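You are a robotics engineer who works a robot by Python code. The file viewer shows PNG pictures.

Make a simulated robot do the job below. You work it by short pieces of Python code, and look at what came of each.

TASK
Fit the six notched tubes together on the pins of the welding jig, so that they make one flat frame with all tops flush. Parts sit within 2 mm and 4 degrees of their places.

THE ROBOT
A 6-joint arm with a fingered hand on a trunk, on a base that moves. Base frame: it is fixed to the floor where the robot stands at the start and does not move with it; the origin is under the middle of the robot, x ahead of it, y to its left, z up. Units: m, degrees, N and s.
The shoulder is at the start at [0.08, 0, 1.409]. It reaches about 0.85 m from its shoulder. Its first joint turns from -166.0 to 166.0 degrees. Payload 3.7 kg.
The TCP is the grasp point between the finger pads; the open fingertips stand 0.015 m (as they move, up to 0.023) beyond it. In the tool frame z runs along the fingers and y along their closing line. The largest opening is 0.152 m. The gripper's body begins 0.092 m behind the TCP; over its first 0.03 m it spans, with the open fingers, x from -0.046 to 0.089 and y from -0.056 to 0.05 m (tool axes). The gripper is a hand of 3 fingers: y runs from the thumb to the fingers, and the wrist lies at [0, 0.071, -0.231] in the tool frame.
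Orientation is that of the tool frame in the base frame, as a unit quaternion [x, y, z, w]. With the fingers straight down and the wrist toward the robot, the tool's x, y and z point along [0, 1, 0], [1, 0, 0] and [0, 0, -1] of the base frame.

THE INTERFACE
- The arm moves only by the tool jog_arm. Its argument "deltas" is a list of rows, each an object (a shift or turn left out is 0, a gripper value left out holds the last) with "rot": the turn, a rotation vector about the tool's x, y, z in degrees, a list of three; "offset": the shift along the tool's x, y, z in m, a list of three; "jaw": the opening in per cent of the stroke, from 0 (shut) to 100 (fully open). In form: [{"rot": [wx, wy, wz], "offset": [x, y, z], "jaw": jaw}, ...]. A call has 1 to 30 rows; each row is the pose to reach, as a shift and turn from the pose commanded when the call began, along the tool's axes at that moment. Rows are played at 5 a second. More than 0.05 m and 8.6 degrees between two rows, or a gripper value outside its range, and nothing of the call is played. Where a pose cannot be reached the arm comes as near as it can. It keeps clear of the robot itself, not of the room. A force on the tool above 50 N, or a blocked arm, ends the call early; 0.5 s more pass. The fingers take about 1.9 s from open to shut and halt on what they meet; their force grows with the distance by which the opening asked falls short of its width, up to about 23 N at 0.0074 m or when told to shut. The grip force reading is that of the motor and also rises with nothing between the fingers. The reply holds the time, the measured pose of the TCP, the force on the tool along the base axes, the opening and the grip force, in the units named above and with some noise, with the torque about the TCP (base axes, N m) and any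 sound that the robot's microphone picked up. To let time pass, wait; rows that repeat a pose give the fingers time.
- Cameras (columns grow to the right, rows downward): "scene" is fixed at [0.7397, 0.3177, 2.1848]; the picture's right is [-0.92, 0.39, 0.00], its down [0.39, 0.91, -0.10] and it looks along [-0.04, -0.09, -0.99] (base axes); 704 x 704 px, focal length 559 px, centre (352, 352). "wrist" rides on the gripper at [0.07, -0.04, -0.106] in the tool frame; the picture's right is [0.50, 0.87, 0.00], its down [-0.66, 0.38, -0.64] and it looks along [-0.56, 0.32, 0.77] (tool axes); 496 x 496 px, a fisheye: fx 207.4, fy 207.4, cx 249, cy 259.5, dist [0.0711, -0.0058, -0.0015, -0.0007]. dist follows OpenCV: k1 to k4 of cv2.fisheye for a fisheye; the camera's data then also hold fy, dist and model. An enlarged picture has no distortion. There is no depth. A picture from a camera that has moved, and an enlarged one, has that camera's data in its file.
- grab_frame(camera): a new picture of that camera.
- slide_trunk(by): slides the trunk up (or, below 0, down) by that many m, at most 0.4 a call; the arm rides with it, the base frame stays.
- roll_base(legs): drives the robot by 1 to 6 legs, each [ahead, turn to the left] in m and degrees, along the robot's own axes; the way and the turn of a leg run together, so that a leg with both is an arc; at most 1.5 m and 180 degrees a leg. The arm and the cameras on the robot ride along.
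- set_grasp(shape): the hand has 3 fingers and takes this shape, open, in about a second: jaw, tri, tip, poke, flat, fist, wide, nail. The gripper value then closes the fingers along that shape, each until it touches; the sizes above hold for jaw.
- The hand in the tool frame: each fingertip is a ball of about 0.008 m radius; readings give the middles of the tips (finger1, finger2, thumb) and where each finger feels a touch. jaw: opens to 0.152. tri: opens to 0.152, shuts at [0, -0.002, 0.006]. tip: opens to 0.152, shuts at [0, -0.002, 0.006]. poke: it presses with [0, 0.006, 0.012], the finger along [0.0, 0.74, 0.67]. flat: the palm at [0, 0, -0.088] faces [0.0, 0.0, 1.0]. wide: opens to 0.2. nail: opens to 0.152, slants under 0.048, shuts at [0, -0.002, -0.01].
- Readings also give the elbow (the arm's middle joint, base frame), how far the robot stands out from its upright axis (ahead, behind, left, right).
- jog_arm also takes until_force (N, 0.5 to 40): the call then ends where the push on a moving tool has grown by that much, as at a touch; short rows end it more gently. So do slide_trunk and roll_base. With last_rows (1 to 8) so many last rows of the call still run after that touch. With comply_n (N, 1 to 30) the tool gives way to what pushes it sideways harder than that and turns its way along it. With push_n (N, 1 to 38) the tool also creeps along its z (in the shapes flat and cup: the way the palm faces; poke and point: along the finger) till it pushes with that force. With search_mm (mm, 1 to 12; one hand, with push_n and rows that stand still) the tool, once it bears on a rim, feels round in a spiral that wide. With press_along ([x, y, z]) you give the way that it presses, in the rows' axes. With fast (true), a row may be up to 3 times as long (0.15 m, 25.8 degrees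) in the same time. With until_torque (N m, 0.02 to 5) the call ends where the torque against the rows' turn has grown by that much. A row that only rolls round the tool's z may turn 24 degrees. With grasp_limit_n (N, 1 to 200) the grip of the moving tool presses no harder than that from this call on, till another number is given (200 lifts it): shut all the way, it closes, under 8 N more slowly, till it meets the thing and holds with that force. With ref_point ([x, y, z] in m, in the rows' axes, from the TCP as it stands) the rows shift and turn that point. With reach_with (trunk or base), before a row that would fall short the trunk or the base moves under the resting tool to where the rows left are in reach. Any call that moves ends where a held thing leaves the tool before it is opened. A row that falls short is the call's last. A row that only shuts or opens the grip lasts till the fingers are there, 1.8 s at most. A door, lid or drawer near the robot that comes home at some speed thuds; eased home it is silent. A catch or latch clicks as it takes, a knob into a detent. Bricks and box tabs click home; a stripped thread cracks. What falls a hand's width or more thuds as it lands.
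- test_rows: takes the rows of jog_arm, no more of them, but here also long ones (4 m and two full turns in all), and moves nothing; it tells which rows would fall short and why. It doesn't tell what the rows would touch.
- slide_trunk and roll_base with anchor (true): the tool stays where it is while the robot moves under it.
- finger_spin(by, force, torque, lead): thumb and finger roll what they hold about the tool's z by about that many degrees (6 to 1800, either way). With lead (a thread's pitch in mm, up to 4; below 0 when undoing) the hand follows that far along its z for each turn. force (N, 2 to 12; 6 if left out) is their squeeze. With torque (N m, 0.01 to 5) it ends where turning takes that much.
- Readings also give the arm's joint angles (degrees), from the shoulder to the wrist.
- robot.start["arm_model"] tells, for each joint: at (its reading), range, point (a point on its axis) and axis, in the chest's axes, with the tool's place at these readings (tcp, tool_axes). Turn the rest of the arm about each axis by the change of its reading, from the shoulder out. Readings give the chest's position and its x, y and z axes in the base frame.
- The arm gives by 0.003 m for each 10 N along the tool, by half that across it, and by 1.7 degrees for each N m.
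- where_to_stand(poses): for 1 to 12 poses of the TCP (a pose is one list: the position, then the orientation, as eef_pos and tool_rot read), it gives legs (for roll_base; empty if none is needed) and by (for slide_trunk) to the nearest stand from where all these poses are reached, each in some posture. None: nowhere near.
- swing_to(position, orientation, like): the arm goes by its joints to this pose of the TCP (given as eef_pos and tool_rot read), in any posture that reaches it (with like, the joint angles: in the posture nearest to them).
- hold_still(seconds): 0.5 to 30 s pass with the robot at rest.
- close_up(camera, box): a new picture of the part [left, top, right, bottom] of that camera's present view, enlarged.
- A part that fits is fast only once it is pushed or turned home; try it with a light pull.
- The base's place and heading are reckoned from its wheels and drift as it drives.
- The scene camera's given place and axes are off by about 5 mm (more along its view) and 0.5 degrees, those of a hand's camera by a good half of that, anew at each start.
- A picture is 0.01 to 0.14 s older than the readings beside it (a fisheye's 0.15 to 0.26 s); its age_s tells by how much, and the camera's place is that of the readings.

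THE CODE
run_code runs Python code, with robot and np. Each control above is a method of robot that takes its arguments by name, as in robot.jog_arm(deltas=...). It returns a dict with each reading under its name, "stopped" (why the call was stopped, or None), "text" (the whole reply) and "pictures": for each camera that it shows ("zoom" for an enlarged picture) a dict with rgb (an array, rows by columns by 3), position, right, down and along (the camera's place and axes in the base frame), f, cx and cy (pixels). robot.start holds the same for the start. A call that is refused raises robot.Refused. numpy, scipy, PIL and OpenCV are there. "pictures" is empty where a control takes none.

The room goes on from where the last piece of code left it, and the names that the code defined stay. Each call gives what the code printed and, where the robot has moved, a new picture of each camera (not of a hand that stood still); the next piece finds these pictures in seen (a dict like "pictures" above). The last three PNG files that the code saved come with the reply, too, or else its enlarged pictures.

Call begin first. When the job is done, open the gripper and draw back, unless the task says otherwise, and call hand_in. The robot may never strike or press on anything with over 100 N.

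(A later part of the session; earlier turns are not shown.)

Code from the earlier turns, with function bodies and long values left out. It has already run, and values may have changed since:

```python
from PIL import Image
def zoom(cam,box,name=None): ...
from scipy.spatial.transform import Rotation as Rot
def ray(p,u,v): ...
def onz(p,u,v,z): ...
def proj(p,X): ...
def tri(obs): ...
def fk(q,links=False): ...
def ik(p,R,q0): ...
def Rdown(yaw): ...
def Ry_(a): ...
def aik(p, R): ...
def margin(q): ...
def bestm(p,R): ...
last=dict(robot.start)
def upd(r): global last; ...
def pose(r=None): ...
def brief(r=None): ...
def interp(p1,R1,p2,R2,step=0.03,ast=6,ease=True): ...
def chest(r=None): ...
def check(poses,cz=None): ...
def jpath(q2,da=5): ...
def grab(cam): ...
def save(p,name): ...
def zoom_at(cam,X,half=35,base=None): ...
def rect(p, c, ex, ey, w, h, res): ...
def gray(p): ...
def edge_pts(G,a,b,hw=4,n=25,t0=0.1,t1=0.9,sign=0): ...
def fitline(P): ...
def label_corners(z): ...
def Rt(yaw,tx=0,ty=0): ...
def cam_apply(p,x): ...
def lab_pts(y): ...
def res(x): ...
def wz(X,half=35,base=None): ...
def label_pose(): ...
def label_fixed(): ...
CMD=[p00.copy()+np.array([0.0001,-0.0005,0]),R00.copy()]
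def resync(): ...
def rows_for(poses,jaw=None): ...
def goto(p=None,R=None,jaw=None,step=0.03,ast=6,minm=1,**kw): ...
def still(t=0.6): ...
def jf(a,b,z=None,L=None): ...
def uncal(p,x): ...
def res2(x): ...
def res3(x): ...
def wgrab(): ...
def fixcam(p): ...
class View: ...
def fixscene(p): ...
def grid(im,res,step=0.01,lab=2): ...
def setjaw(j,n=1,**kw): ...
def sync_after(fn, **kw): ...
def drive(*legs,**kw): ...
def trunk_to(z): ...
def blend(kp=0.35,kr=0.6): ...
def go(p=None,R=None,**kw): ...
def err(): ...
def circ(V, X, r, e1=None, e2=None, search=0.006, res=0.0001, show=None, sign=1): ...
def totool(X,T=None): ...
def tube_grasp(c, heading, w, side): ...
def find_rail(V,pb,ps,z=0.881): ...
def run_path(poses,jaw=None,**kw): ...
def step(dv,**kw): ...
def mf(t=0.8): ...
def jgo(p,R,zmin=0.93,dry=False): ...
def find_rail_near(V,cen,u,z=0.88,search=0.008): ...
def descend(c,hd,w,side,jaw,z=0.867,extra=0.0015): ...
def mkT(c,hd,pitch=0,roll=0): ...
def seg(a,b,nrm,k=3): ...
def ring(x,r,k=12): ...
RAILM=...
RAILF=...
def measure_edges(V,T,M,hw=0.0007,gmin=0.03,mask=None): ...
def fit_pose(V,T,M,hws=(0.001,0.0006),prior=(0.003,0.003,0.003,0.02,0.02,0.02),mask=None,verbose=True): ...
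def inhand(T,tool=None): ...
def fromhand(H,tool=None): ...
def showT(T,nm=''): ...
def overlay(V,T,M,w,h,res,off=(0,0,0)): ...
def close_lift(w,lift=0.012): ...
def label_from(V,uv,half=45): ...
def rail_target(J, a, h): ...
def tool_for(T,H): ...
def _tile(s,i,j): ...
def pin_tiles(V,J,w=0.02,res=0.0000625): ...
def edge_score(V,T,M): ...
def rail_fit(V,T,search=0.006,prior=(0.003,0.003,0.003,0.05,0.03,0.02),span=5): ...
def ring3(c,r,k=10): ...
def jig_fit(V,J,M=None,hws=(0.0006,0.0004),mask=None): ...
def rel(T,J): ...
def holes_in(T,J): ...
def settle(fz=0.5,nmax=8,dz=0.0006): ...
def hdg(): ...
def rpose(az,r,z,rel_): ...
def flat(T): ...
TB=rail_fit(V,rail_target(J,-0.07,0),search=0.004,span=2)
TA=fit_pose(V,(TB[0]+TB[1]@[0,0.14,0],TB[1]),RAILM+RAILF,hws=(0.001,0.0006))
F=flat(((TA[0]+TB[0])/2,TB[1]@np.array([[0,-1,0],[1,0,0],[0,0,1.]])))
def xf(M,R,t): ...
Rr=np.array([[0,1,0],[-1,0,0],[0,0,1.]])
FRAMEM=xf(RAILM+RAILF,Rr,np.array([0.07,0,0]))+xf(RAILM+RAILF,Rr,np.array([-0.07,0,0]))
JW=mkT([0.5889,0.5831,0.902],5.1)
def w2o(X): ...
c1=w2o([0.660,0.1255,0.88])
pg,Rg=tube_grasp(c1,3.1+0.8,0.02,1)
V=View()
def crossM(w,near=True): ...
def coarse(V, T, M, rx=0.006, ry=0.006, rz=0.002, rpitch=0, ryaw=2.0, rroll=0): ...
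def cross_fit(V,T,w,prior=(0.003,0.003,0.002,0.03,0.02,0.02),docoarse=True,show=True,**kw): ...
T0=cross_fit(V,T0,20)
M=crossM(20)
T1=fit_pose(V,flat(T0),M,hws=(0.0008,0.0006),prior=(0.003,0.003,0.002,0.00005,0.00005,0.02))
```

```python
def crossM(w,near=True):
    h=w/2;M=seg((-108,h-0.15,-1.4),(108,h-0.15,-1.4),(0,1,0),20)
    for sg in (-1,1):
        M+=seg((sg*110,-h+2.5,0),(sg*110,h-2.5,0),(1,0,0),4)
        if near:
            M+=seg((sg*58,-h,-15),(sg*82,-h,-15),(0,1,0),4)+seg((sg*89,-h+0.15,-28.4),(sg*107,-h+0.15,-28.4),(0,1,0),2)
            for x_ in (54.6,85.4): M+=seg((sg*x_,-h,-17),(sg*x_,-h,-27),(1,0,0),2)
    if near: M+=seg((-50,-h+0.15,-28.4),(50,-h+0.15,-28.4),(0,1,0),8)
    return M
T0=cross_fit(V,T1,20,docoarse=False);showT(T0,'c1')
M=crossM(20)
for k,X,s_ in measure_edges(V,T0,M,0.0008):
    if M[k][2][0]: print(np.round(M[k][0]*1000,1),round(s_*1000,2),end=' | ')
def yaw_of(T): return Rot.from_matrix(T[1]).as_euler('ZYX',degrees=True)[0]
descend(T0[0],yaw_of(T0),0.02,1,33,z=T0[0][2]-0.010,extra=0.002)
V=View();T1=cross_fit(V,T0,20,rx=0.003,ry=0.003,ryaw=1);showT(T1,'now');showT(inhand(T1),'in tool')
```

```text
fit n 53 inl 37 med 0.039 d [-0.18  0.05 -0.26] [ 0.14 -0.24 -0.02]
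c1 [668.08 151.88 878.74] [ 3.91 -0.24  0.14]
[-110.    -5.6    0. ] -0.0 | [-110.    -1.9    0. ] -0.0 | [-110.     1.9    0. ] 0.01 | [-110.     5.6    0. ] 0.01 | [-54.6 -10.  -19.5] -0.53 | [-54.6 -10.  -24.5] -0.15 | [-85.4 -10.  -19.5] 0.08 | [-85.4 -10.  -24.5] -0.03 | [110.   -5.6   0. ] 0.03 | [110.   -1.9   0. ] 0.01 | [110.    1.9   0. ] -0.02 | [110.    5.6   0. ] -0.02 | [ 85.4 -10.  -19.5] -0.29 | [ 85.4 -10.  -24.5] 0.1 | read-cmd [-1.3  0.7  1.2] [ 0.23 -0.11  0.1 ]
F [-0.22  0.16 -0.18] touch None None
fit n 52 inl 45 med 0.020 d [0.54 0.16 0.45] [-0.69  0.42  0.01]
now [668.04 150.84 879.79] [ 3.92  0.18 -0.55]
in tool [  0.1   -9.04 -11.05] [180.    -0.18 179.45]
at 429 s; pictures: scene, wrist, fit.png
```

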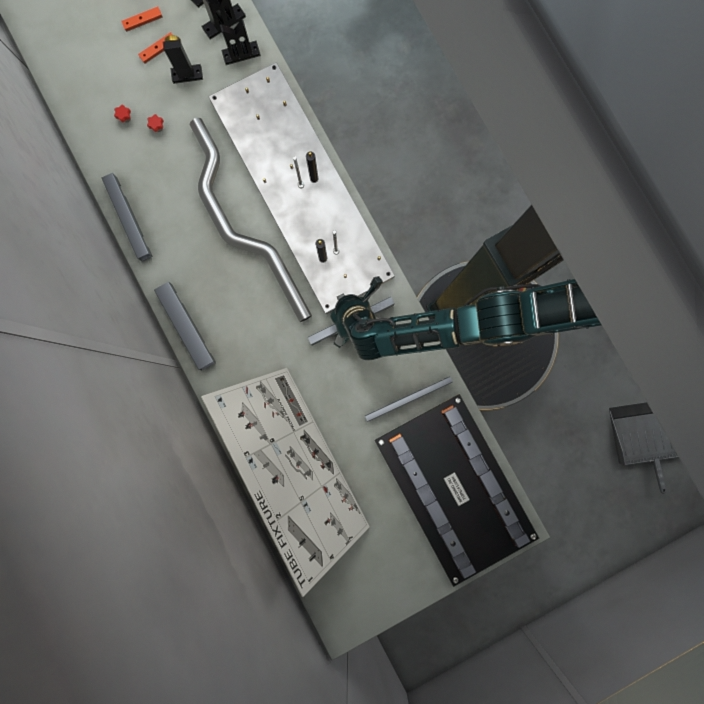

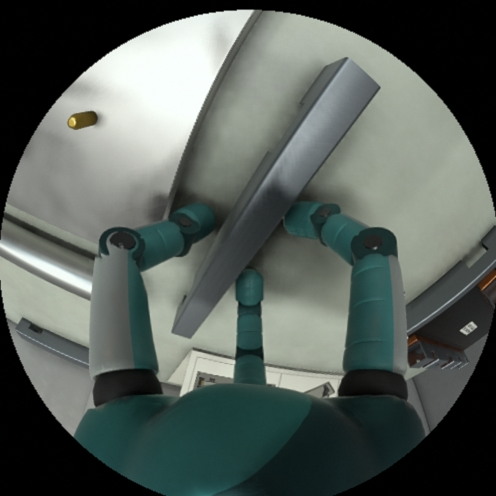

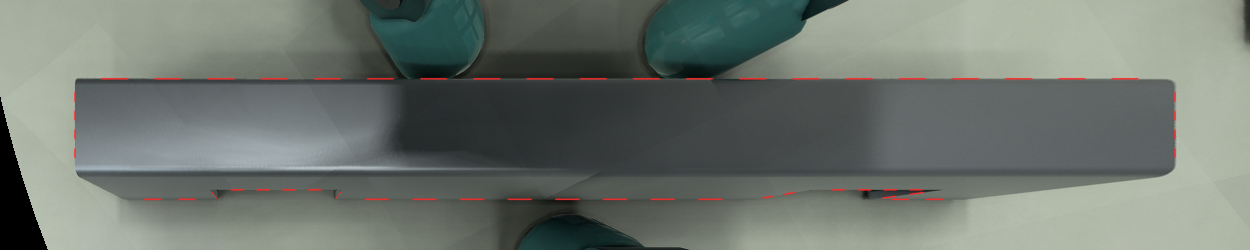

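```python
def jaw_for(w): return ((w+0.016)*4/3-0.016)/0.152*100
H=inhand(T1)
j=jaw_for(0.02);print(j)
for dj in (2,-1,-3.5,-6):
    setjaw(j+dj,3);print(dj,last['finger_gap'],last['grasp_force'],last['fingertips'],last.get('touch'))
    if last['grasp_force']>15: break
goto(CMD[0]+[0,0,0.012],step=0.004);print(mf(1),last['grasp_force'],last['fingertips'])
V=View();Th=cross_fit(V,fromhand(H),20,rx=0.003,ry=0.004,ryaw=1.4);H=inhand(Th);showT(H,'in tool')
```

```text
21.052631578947373
2 0.0355 1.3 [[0.0212, 0.0118, 0.0052], [-0.021, 0.0127, 0.0046], [-0.0007, -0.0238, 0.006]] [None, None, [-0.0007, -0.0169, 0.0047]]
-1 0.0306 3.1 [[0.0161, 0.0094, 0.004], [-0.0156, 0.0085, 0.0033], [-0.0001, -0.0242, 0.0056]] [[0.0163, 0.0018, 0.0046], [-0.0158, 0.0024, 0.004], [0.0006, -0.0178, 0.0064]]
-3.5 0.0292 8.3 [[0.0144, 0.0086, 0.0036], [-0.0143, 0.0078, 0.0038], [-0.0001, -0.023, 0.0059]] [[0.0136, 0.0022, 0.0034], [-0.0149, 0.0012, 0.0041], [0.0, -0.0179, 0.0058]]
-6 0.0285 17.2 [[0.0124, 0.0068, 0.0032], [-0.0131, 0.0078, 0.0027], [-0.0001, -0.023, 0.0059]] [[0.0134, 0.003, 0.0055], [-0.0126, 0.0019, 0.0057], [0.0001, -0.0181, 0.0061]]
(array([-0.11, -0.19, -2.48]), array([ 0.03, -0.03, -0.02])) 19.9 [[0.0124, 0.0068, 0.0032], [-0.0131, 0.0078, 0.0027], [-0.0001, -0.0233, 0.005]]
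fit n 45 inl 45 med 0.013 d [ 0.01 -0.45  0.26] [1.59 0.08 0.02]
in tool [ -0.11  -8.29 -11.3 ] [ 179.77   -0.27 -178.95]
at 438 s; pictures: scene, wrist, fit.png
```

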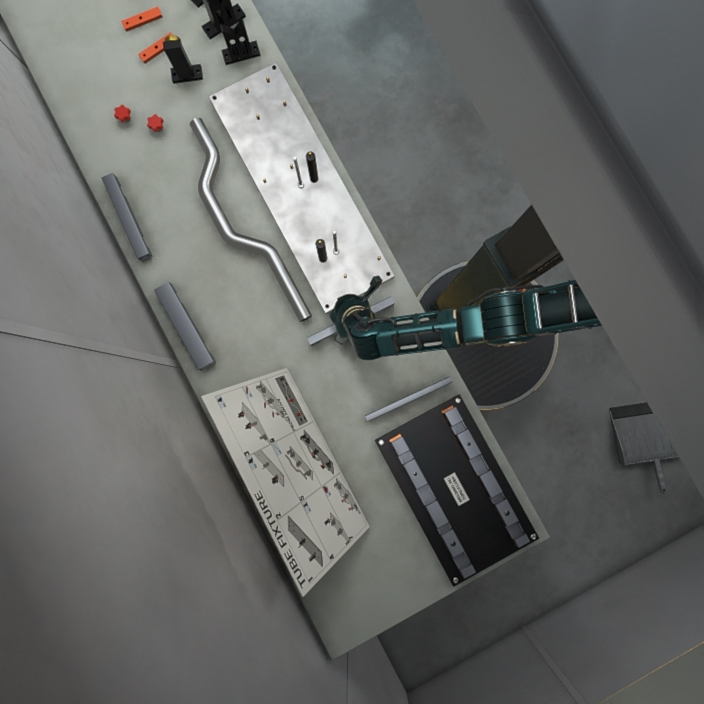

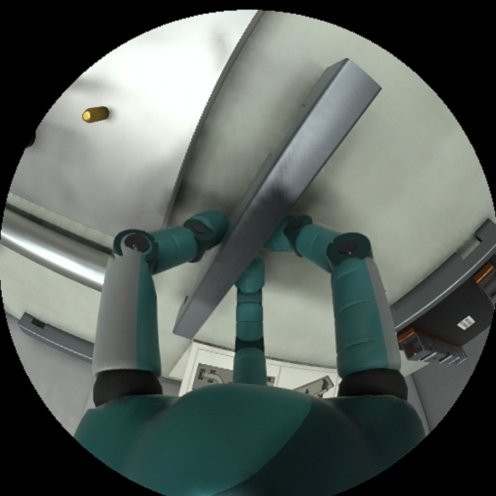

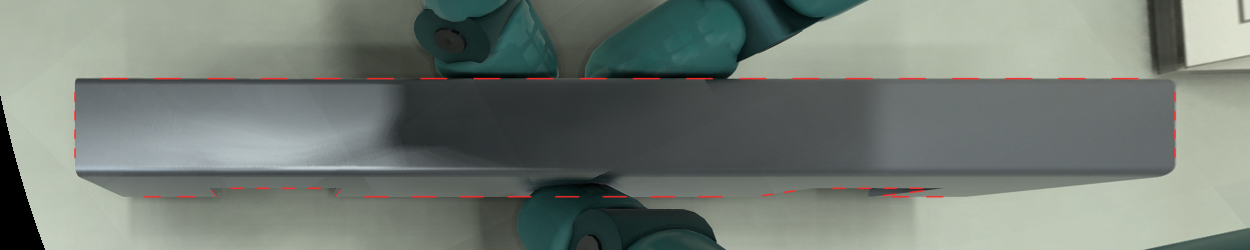

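```python
def cross_target(F,b,h): return (F[0]+F[1]@[0,b,h],F[1])
go(CMD[0]+[-0.02,0.02,0.09],step=0.02)
go([0.60,0.28,0.975],Rdown(96),step=0.02)
drive((0.20,0));blend()
go(*tool_for(cross_target(F,-0.125,0.045),H),step=0.015);still(1);brief()
V=View()
Th=cross_fit(V,fromhand(H),20,rx=0.002,ry=0.002,ryaw=1);H=inhand(Th);showT(H,'in tool')
Image.fromarray(overlay(V,F,FRAMEM,0.24,0.24,0.00025,(0,-0.06,0))).save('z1.png')
```

```text
sync err [ 2.6 -0.4  0.6] [-0.04 -0.09 -0.09]
p [0.6017 0.4912 0.937 ] yaw 95.73 z [ 0.011  -0.0195 -0.9998] F [-1.1, 0.0, -2.5] T [0.05, 0.03, -0.02] gap 0.0288 gf 18.3 stop None
   q [96.8, 18.3, 0.0, 80.3, -40.9, -92.4, -99.5] base [0.1941, 0.4854, 97.0] chest z 1.475 t 447.1
fit n 44 inl 43 med 0.029 d [-0.06  0.06  0.11] [-0.29  0.08 -0.03]
in tool [ -0.2   -8.16 -11.21] [ 179.81   -0.35 -179.24]
at 447 s; pictures: scene, wrist, fit.png, z1.png
```

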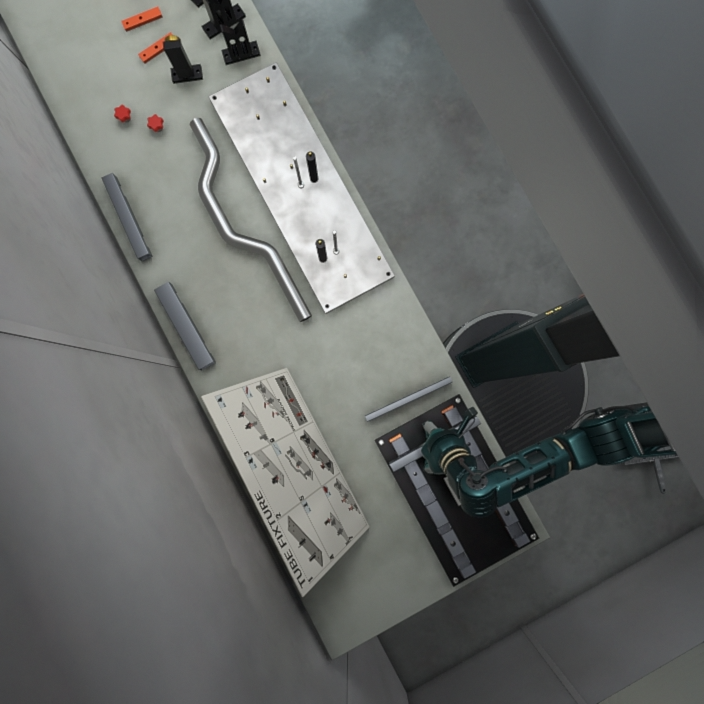

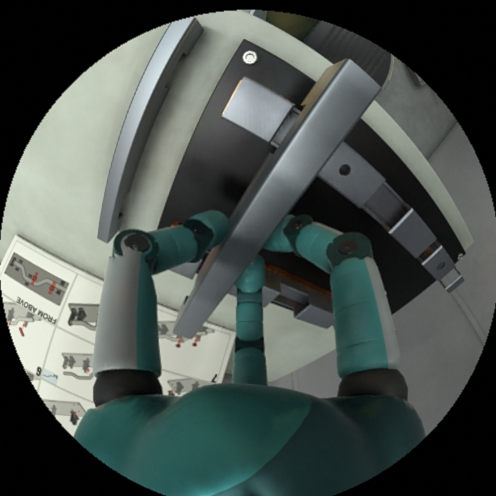

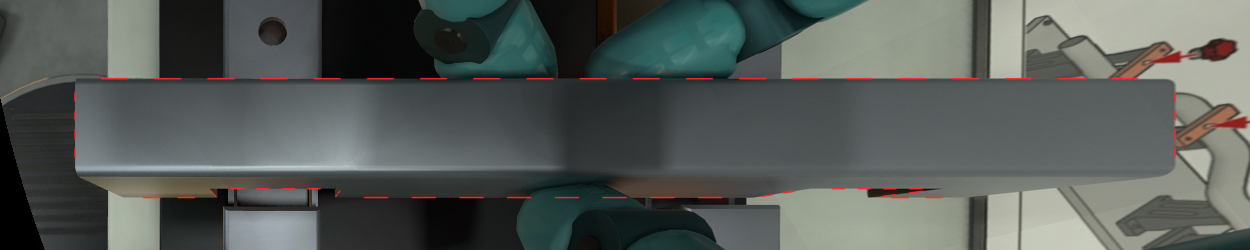

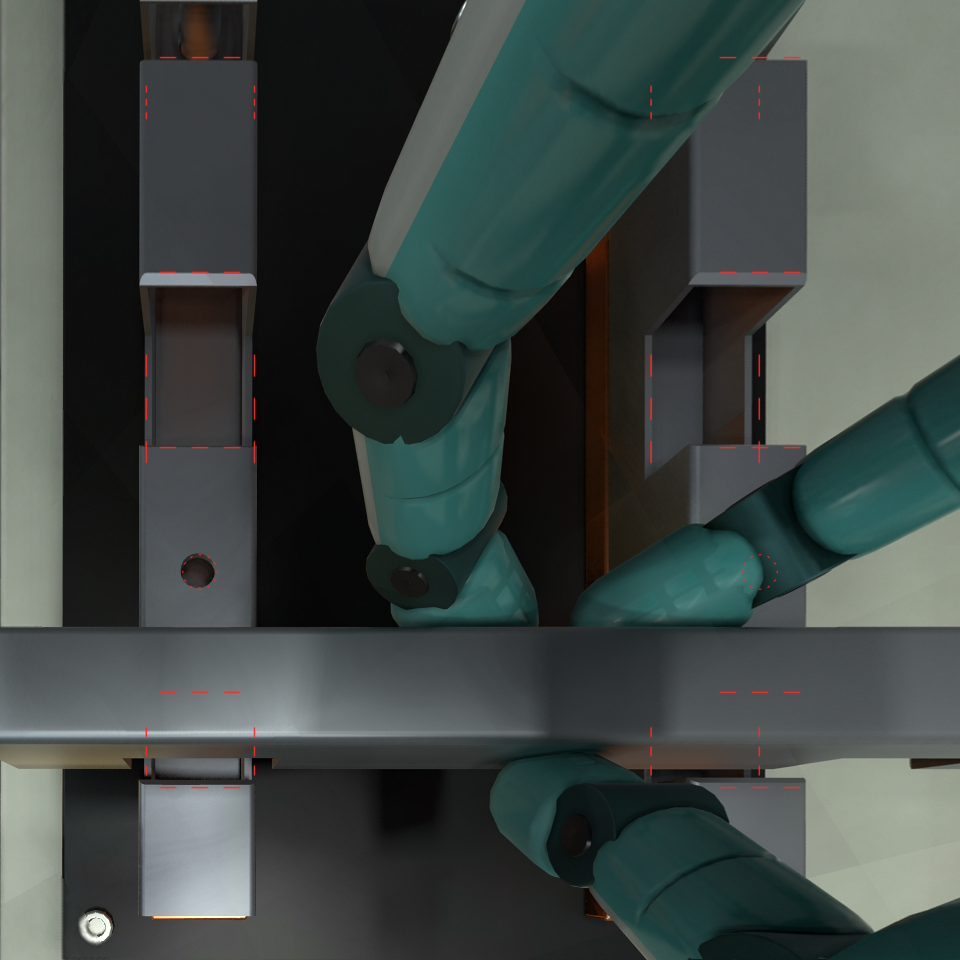

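```python
RAILE=seg((170,-12,0),(170,12,0),(1,0,0))+seg((-170,-12,0),(-170,12,0),(1,0,0))
FRAMEM=xf(RAILM+RAILF+RAILE,Rr,np.array([0.07,0,0]))+xf(RAILM+RAILF+RAILE,Rr,np.array([-0.07,0,0]))
def hits(o,X,T,lo,hi):
    c,R=T;a=R.T@(o-c);d=R.T@(X-o);d=np.where(abs(d)<1e-9,1e-9,d);t1=(np.array(lo)-a)/d;t2=(np.array(hi)-a)/d
    return max(np.minimum(t1,t2).max(),0)<min(np.maximum(t1,t2).min(),0.995)
PLACED=[]
def frame_fit(V,F,held=None,hws=(0.002,0.001,0.0006,0.0004),prior=(0.004,0.004,0.003,0.004,0.004,0.01)):
    o=V.p['position'];boxes=[]
    if held: boxes.append((held[0],[-0.112,-held[1]/2000-0.002,-0.031],[0.112,held[1]/2000+0.002,0.001]))
    for b_,w_ in PLACED: boxes.append((F,[-0.111,b_-w_/2000-0.0005,-0.03],[0.111,b_+w_/2000+0.0005,0.0]))
    ed_=[-170,-150.4,-119.6,-62.9,-47.1,9.6,50.4,114.6,135.4,170]
    for a_ in (-0.07,0.07):
        for k in range(0,10,2): boxes.append((F,[a_-0.0148,-ed_[k+1]/1000,-0.015],[a_+0.0148,-ed_[k]/1000,-0.0016]))
        boxes.append((F,[a_-0.0148,-0.17,-0.03],[a_+0.0148,0.17,-0.0165]))
    M=[m for m in FRAMEM if not any(hits(o,F[1]@(m[0]+t*m[1])+F[0],*bx) for bx in boxes for t in (-.45,.45))]
    F2=fit_pose(V,F,M,hws=hws,prior=prior)
    return F2,M
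F2,M=frame_fit(V,F,(Th,20));showT(F2,'F');showT(rel(Th,F2),'tube in F')
Image.fromarray(overlay(V,F2,M,0.24,0.24,0.00025,(0,-0.06,0))).save('z1.png')
```

```text
fit n 57 inl 49 med 0.031 d [-0.46  0.72 -0.81] [-0.04 -0.12 -0.08]
F [588.37 608.41 901.29] [ 5.85 -0.12 -0.04]
tube in F [   1.16 -125.67   46.14] [ 0.06  0.05 -0.32]
at 447 s; pictures: z1.png
```

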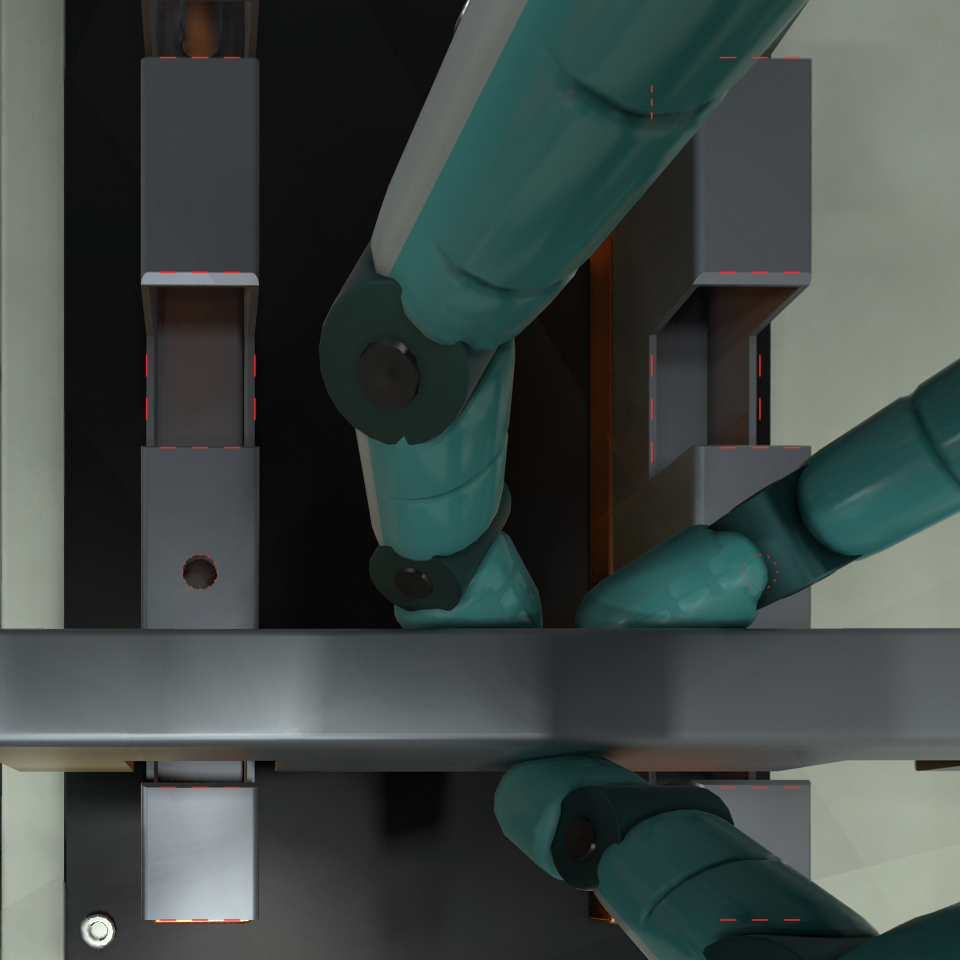

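```python
def align(b,w,h,show=True):
    global F,H,Th,V
    goto(*tool_for(cross_target(F,b,h),H),step=0.005,ast=1,until_force=5);f,t=mf()
    V=View();Th=cross_fit(V,fromhand(H),w,rx=0.002,ry=0.002,ryaw=0.8,rz=0.001);H=inhand(Th)
    F,M=frame_fit(V,F,(Th,w));showT(H,'in tool');showT(F,'F');showT(rel(Th,F),'tube in F');print('force',f)
    if show: Image.fromarray(overlay(V,F,M,0.24,0.12,0.0002,(0,b,0))).save('z1.png')
F=F2
align(-0.125,20,0.020)
```

```text
fit n 47 inl 45 med 0.025 d [-0.02  0.03 -0.04] [-0.17 -0.07  0.02]
fit n 52 inl 46 med 0.037 d [ 0.99 -0.43  0.36] [-0.18  0.1  -0.08]
in tool [ -0.17  -8.13 -11.17] [ 179.79   -0.28 -179.41]
F [589.4  608.09 901.65] [ 5.77 -0.03 -0.22]
tube in F [  -0.87 -124.61   19.22] [ 0.1  -0.16  0.  ]
force [ 0.05 -0.22 -2.63]
at 450 s; pictures: scene, wrist, fit.png, z1.png
```

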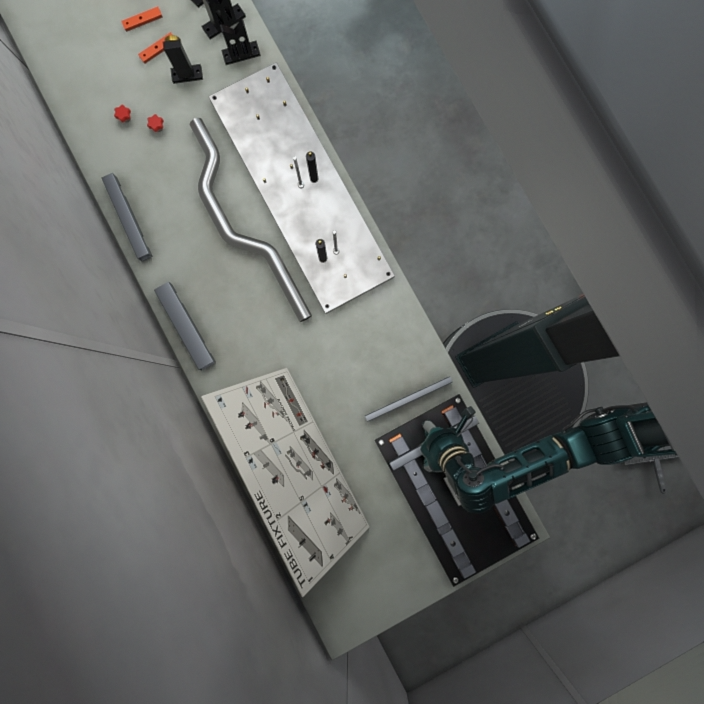

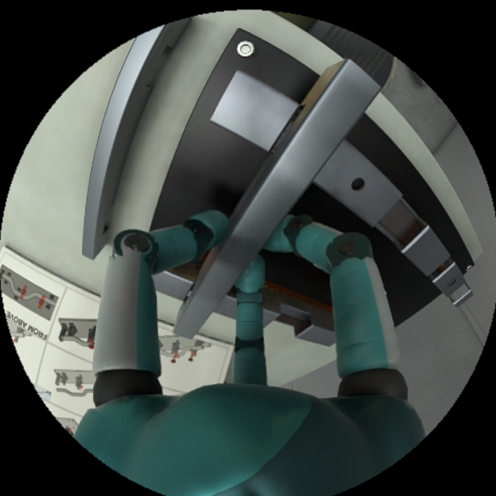

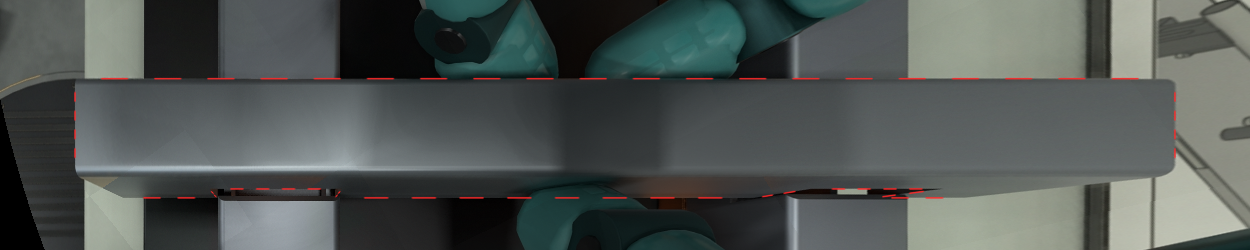

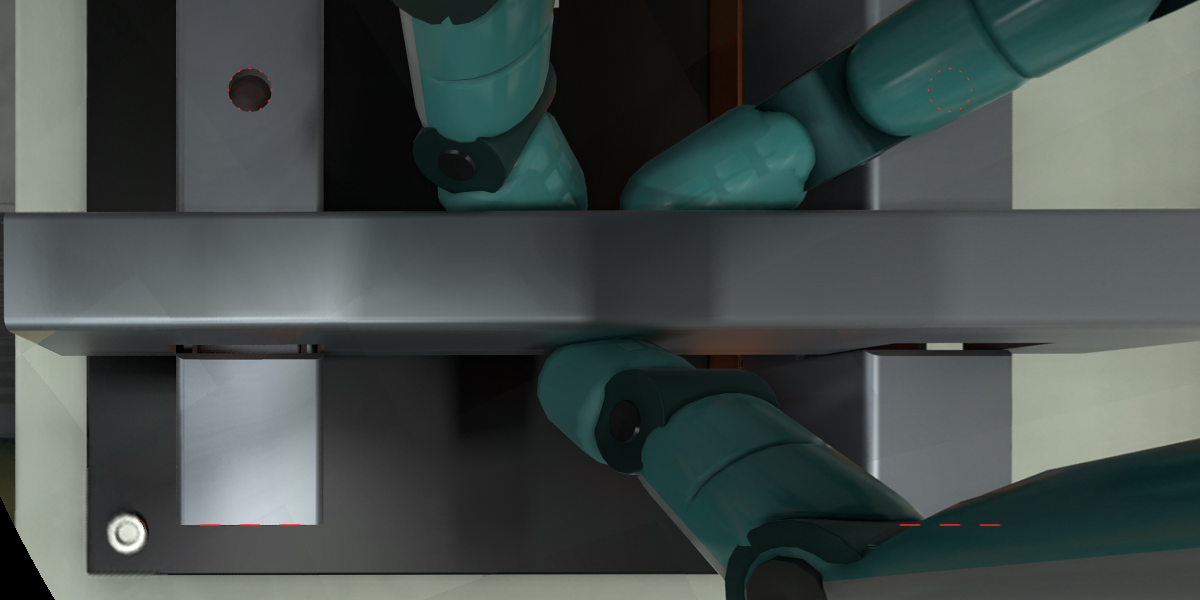

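```python
def height(): return rel(fromhand(H),F)[0][2]
def insert(b,w):
    goto(*tool_for(cross_target(F,b,0.0185),H),step=0.003,ast=1)
    goto(*tool_for(cross_target(F,b,0.009),H),step=0.0015,until_force=6);print(mf(),'h',round(height()*1000,1))
    if height()<0.0095:
        goto(*tool_for(cross_target(F,b,-0.001),H),step=0.002,until_force=7);print(mf(),'h',round(height()*1000,1))
def look(b,w):
    global F,H,Th,V
    V=View();Th=cross_fit(V,fromhand(H),w,rx=0.002,ry=0.002,ryaw=0.8,rz=0.001,docoarse=True);H=inhand(Th)
    F,M=frame_fit(V,F,(Th,w),hws=(0.003,0.002,0.001,0.0006,0.0004));showT(H,'in tool');showT(F,'F');showT(rel(Th,F),'tube in F')
    Image.fromarray(overlay(V,F,M,0.24,0.12,0.0002,(0,b,0))).save('z1.png')
insert(-0.125,20);look(-0.125,20)
```

```text
(array([-0.76,  1.25, -0.47]), array([-0.02, -0.12,  0.08])) h 9.0
(array([ 0.18,  0.81, -2.22]), array([0.02, 0.04, 0.04])) h -1.0
fit n 35 inl 32 med 0.029 d [-0.3   0.18 -0.18] [-0.46 -0.25 -0.12]
fit n 63 inl 55 med 0.023 d [-0.66  0.25 -1.05] [-0.15 -0.05  0.39]
in tool [ -0.11  -8.02 -11.19] [ 179.51   -0.03 -179.87]
F [588.72 608.27 900.6 ] [ 6.16 -0.07 -0.37]
tube in F [  -0.24 -125.14   -0.26] [-0.1  -0.2  -0.31]
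at 457 s; pictures: scene, wrist, fit.png, z1.png
```

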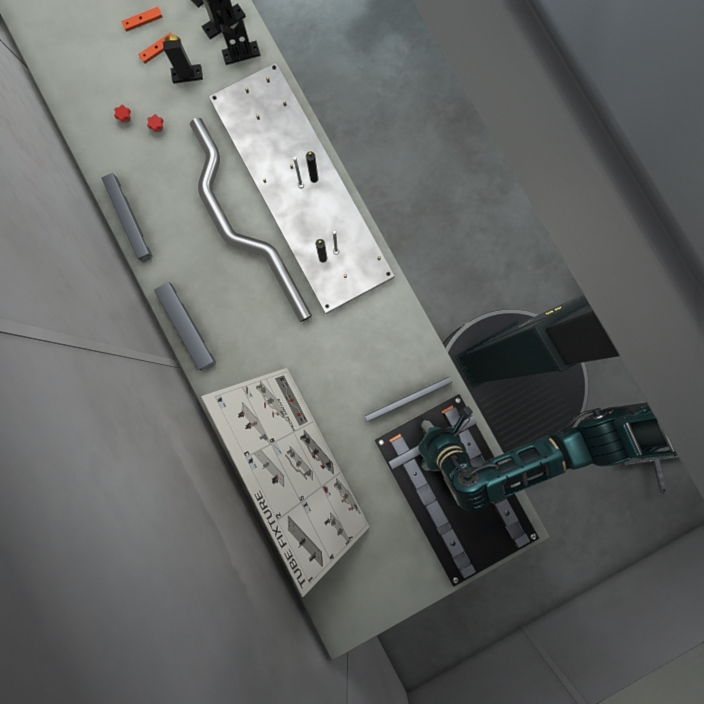

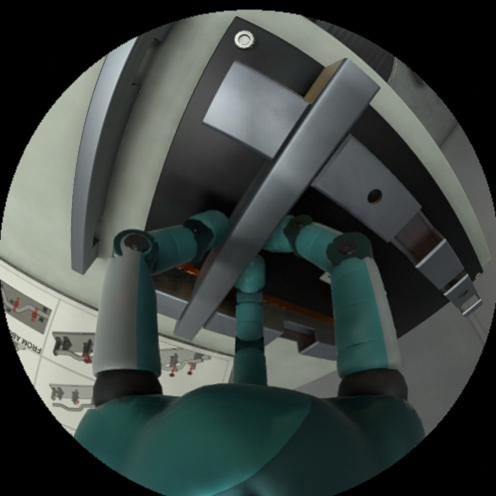

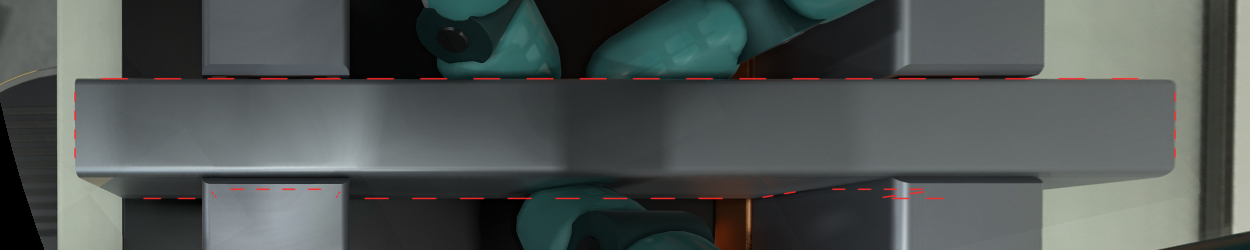

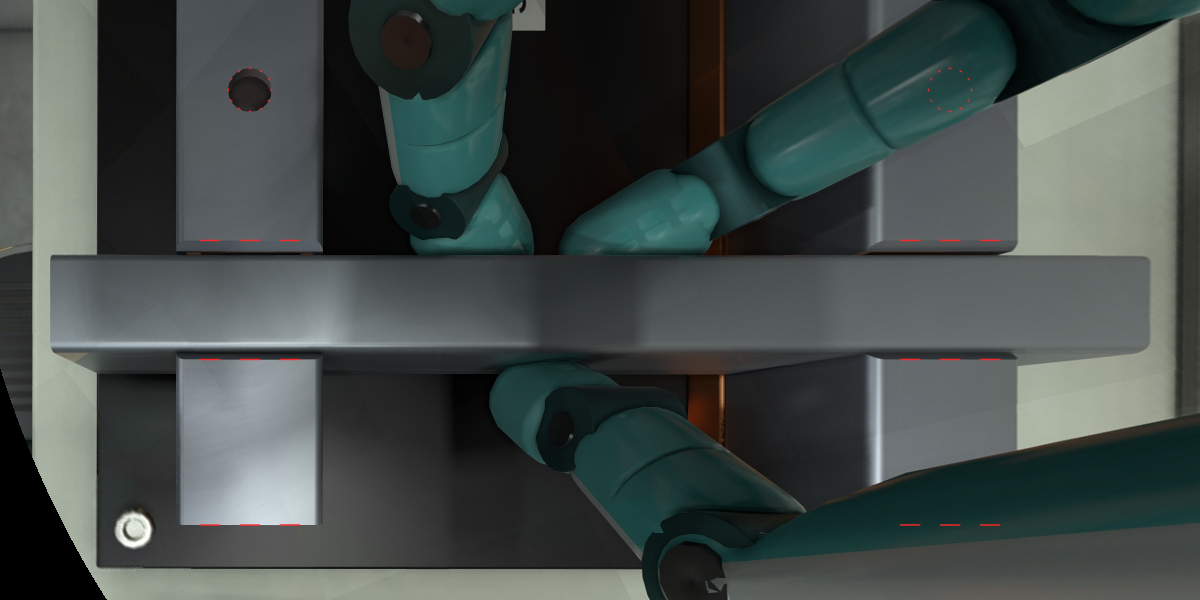

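```python
ok=settle(fz=2.5)
def release(w):
    j=jaw_for(w/1000);setjaw(j-2,2);setjaw(j+3,2);setjaw(j+10,3);still();print('touch',last.get('touch'),last['mean force'])
    goto(CMD[0]+[0,0,0.04],step=0.01,until_force=5)
release(20);PLACED.append((-0.125,20))
go(CMD[0]+[0,0,0.03],Rdown(96));still()
V=View();F,M=frame_fit(V,F);showT(F,'F')
Tc=cross_fit(V,cross_target(F,-0.125,0),20,docoarse=False);showT(rel(Tc,F),'c1 in F')
F=flat(F)
c2=w2o([0.6088,0.3467,0.88]);print(c2)
pg,Rg=tube_grasp(c2,1.4+0.8,0.015,1)
print(check([(np.r_[pg[:2],z],Rg) for z in (0.97,0.94,0.87)]))
```

```text
z 0.8892 [-0.13  0.16 -0.45] [-0.01  0.02  0.05]
  z 0.8886 [-0.47  0.07  0.14] [-0.01 -0.02  0.03]
  z 0.8880 [-0.4   0.1   2.59] [0.02 0.   0.06]
touch None [-0.25, 0.05, -0.04]
fit n 38 inl 24 med 0.051 d [-0.01 -0.98  0.33] [-0.29  0.26 -0.43]
F [588.81 607.29 900.94] [ 5.73  0.19 -0.66]
fit n 29 inl 19 med 0.042 d [-0.25  0.52 -0.42] [ 0.97 -0.2   0.31]
c1 in F [  -0.25 -124.48   -0.42] [ 0.31 -0.2   0.97]
[0.6113 0.3711 0.8789]
[27, 32, 25]
at 470 s; pictures: scene, wrist, fit.png
```

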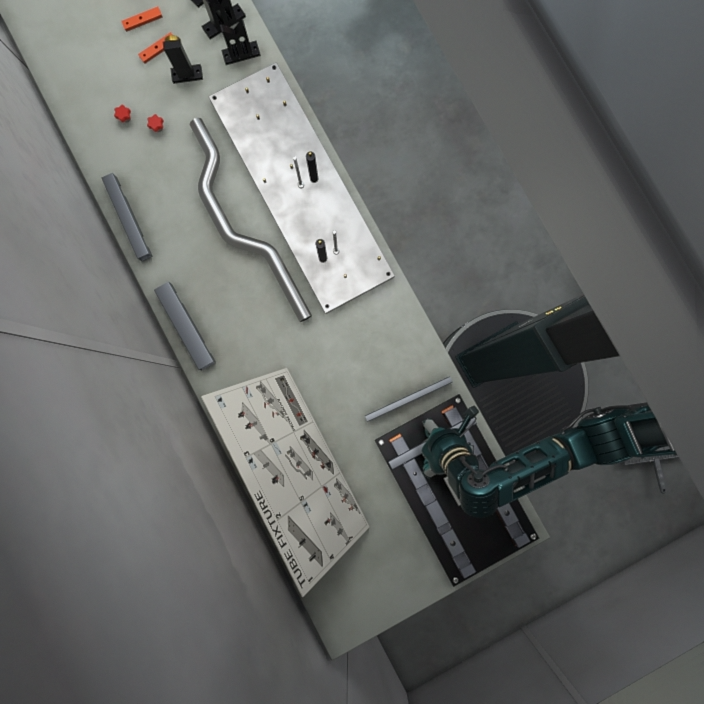

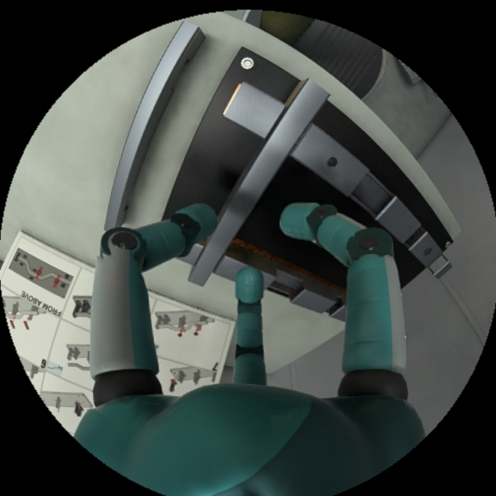

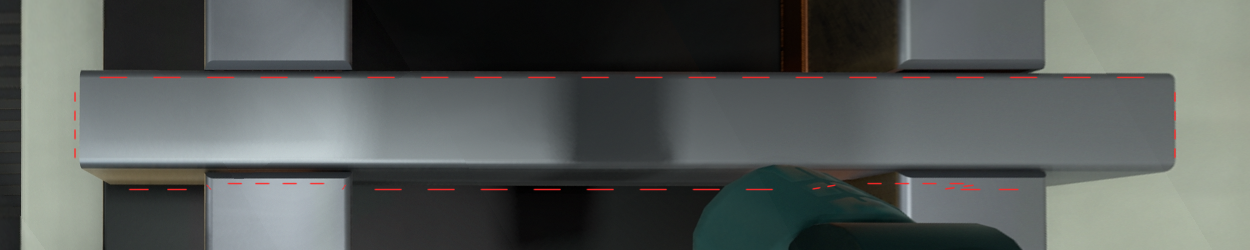

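```python
go(np.r_[pg[:2],0.96],Rg);go(np.r_[pg[:2],0.935],Rg);still()
V=View();T0=cross_fit(V,mkT(c2,2.2),15,prior=(0.003,0.003,0.002,0.005,0.005,0.02));showT(T0,'c2')
```

```text
fit n 47 inl 38 med 0.022 d [ 0.    0.31 -0.29] [-0.4  -0.06 -0.01]
c2 [612.56 374.35 880.04] [ 2.19 -0.06 -0.4 ]
at 473 s; pictures: scene, wrist, fit.png
```

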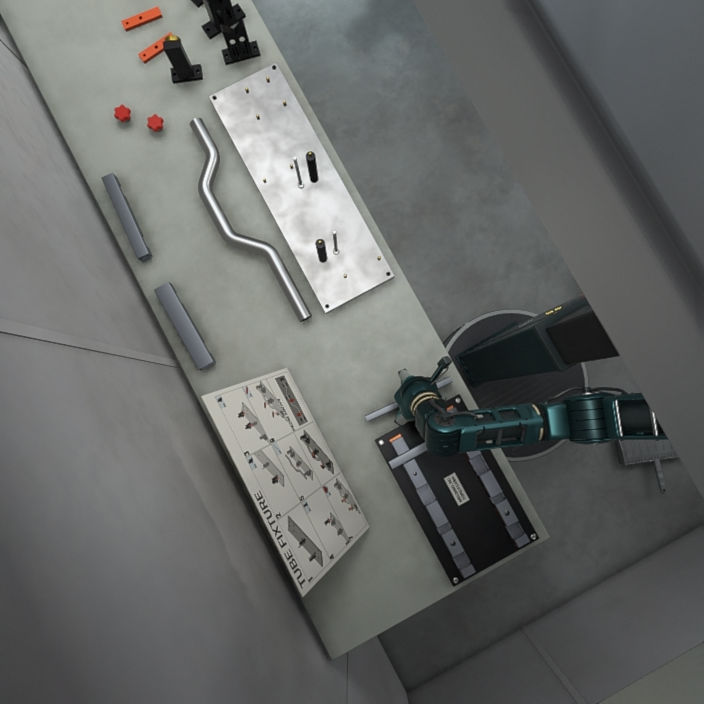

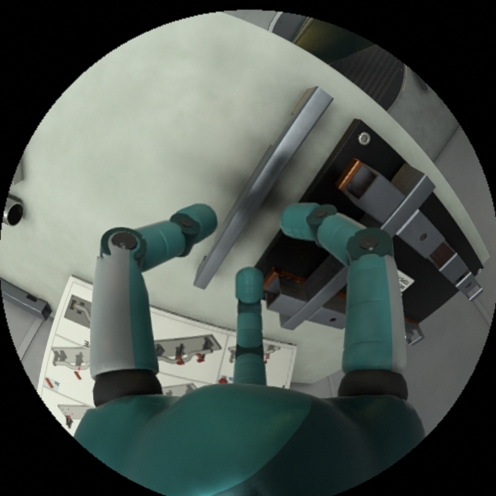

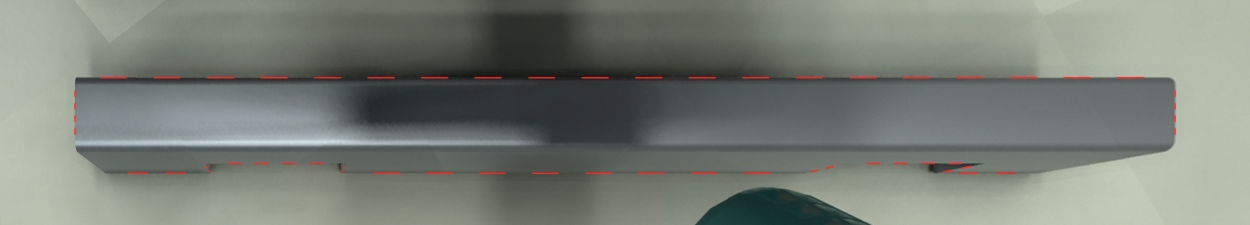

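```python
def pick_cross(T0,w,dz=0.011,extra=0.0015,op=11):
    global H,Th,V
    j=jaw_for(w/1000)
    descend(T0[0],yaw_of(T0),w/1000,1,j+op,z=T0[0][2]-dz,extra=extra)
    V=View();T1=cross_fit(V,T0,w,rx=0.003,ry=0.003,ryaw=1);H=inhand(T1);showT(T1,'now');showT(H,'in tool')
    want=-((w/1000+0.016)/6+extra)
    if abs(H[0][0])>0.003 or abs(H[0][1]-want)>0.003 or last.get('touch') or edge_score(V,T1,crossM(w))<3: print('NOT AS EXPECTED',edge_score(V,T1,crossM(w)));return False
    if abs(H[0][1]-want)>0.0008: step(CMD[1][:,1]*(H[0][1]-want));H=(np.array([H[0][0],want,H[0][2]]),H[1])
    for dj in (2.5,-1,-3.5,-6,-8.5):
        setjaw(j+dj,3);print(dj,last['finger_gap'],last['grasp_force'])
        if last['grasp_force']>15: break
    goto(CMD[0]+[0,0,0.012],step=0.004);print(mf(1),last['grasp_force'],last['fingertips'])
    V=View();Th=cross_fit(V,fromhand(H),w,rx=0.003,ry=0.004,ryaw=1.4);H=inhand(Th);showT(H,'in tool');return True
pick_cross(T0,15,extra=0.001)
```

```text
read-cmd [-0.4  0.4  0.4] [0.23 0.   0.1 ]
F [0.03 0.08 0.08] touch None None
fit n 50 inl 38 med 0.030 d [ 0.2  -0.04  0.24] [0.05 0.18 0.07]
now [613.43 373.96 879.69] [ 2.26  0.12 -0.35]
in tool [ -0.85  -6.59 -10.64] [179.93  -0.12 179.65]
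2.5 0.0303 0.0
-1 0.0259 6.6
-3.5 0.0238 12.1
-6 0.0231 21.6
(array([-0.25, -0.17, -2.13]), array([0.01, 0.  , 0.01])) 17.5 [[0.0079, 0.0047, 0.002], [-0.0078, 0.0041, 0.002], [-0.0002, -0.0222, 0.0065]]
fit n 37 inl 25 med 0.038 d [-0.63  0.31 -0.48] [-0.11 -0.52 -0.18]
in tool [ 0.33 -9.29 -9.58] [-179.49    0.4   179.54]
at 486 s; pictures: scene, wrist, fit.png
```

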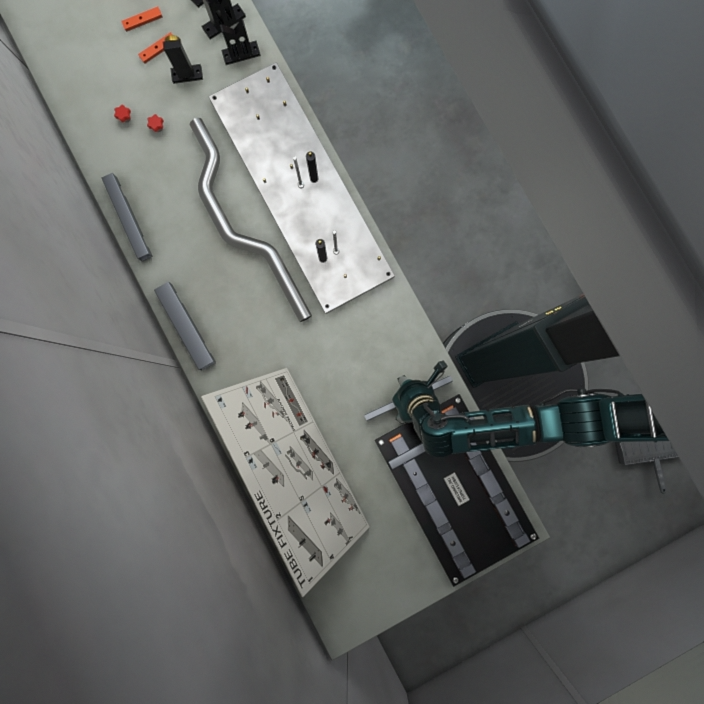

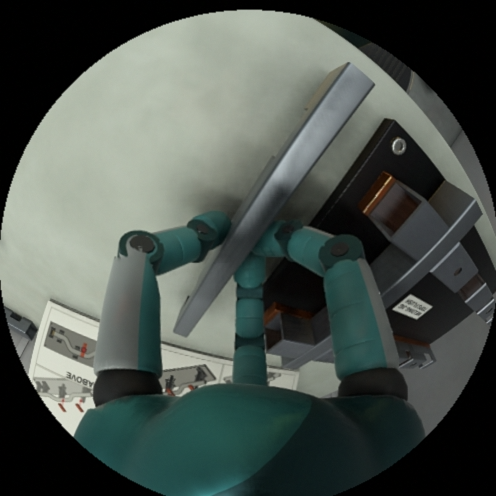

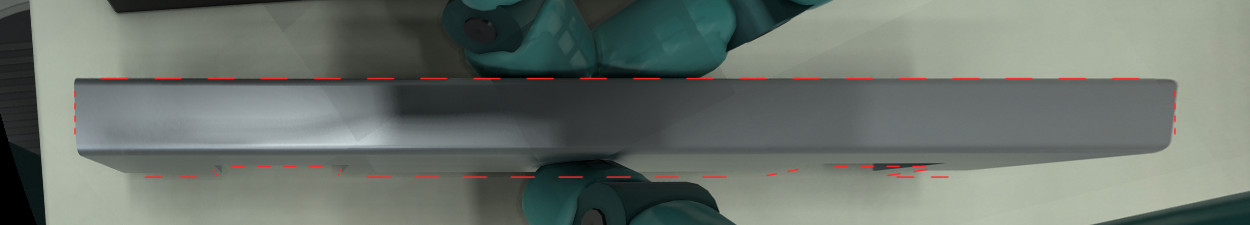

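```python
def cross_fit2(V,T,w,rolls=np.arange(-7,7.1,1.0),pitches=(0,),show=True):
    M=crossM(w);best=None;piv=np.array([0,w/2000,-0.0014]);o=V.p['position']
    for ro in rolls:
        for pi in pitches:
            R2=T[1]@Rot.from_rotvec(np.radians([ro,pi,0])).as_matrix();c2_=T[0]+T[1]@piv-R2@piv
            try: T2=fit_pose(V,(c2_,R2),M,hws=(0.001,0.0006),prior=(0.003,0.003,0.002,0.03,0.02,0.02),verbose=False)
            except Exception as e: continue
            sc=edge_score(V,T2,M)
            if best is None or sc>best[0]: best=(sc,T2,ro,pi)
    print('score',round(best[0],2),best[2:])
    T2=fit_pose(V,best[1],M,hws=(0.0006,0.0004),prior=(0.003,0.003,0.002,0.03,0.02,0.02))
    if show: Image.fromarray(overlay(V,T2,M,0.25,0.03+w/1000,0.0002)).save('fit.png')
    return T2
Th=cross_fit2(V,Th,15,pitches=(-0.6,0,0.6));H=inhand(Th);showT(H,'in tool')
```

```text
score 6.7 (np.float64(6.0), 0)
fit n 44 inl 41 med 0.012 d [-0.14  0.04 -0.12] [-0.06 -0.1  -0.03]
in tool [ -0.97  -9.98 -10.62] [-179.86   -0.54 -176.61]
at 486 s; pictures: fit.png
```

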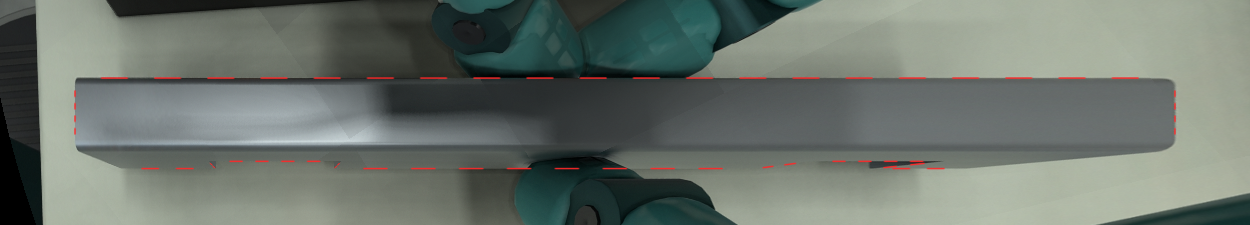

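```python
go(CMD[0]+[0,0,0.085],step=0.015)
go([0.59,0.49,0.97],Rdown(96),step=0.02)
drive((0.17,0));blend()
go(*tool_for(cross_target(F,0.055,0.045),H),step=0.012,ast=2);still(1);brief()
def frame_coarse(V,F,held,r=0.008):
    M=[m for m in FRAMEM if abs(m[0][1]-rel(held[0],F)[0][1])<0.15];best=(-1,F)
    Mx=[m for m in M if abs(m[2][0])>0.5];My=[m for m in M if abs(m[2][1])>0.5]
    for it in range(2):
        for ax,MM in ((1,My),(0,Mx)):
            best=(-1,F)
            for d_ in np.arange(-r,r+1e-6,0.0004):
                for da in np.arange(-0.9,0.91,0.3):
                    for dz in (-0.001,0,0.001):
                        T=(F[0]+F[1][:,ax]*d_+[0,0,dz],F[1]@Rot.from_rotvec([0,0,np.radians(da)]).as_matrix());sc=edge_score(V,T,MM if it==0 else M)
                        if sc>best[0]: best=(sc,T)
            F=best[1]
        r=0.0016
    return F
V=View()
Th=cross_fit2(V,fromhand(H),15,rolls=(-1,0,1),pitches=(-1,0,1));H=inhand(Th);showT(H,'in tool')
F2,M=frame_fit(V,frame_coarse(V,F,(Th,15)),(Th,15),hws=(0.001,0.0006,0.0004));showT(F,'F old');showT(F2,'F');showT(rel(Th,F2),'tube in F')
Image.fromarray(overlay(V,F2,M,0.24,0.24,0.00025,(0,0.055,0))).save('z1.png')
```

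```text
sync err [ 0.7 -0.7 -0.4] [ 0.1   0.11 -0.16]
p [0.581  0.6694 0.9345] yaw 95.61 z [ 0.0148 -0.0573 -0.9982] F [-0.4, 0.2, -2.7] T [0.05, 0.0, 0.02] gap 0.0219 gf 18.1 stop None
   q [94.1, 18.2, 0.0, 79.2, -43.4, -93.1, -96.7] base [0.1737, 0.6476, 96.9] chest z 1.4752 t 495.0
score 7.5 (1, 1)
fit n 44 inl 42 med 0.015 d [-0.01  0.   -0.01] [-0.01 -0.01 -0.  ]
in tool [ -1.06 -10.06 -10.7 ] [-179.87   -0.68 -176.64]
fit n 79 inl 62 med 0.038 d [-0.22 -0.08  0.55] [-0.07  0.06  0.02]
F old [588.81 607.29 900.94] [5.73 0.   0.  ]
F [588.76 609.62 901.49] [ 6.05  0.06 -0.07]
tube in F [-0.07 51.95 44.46] [-0.48  0.09 -0.08]
at 495 s; pictures: scene, wrist, fit.png, z1.png
```

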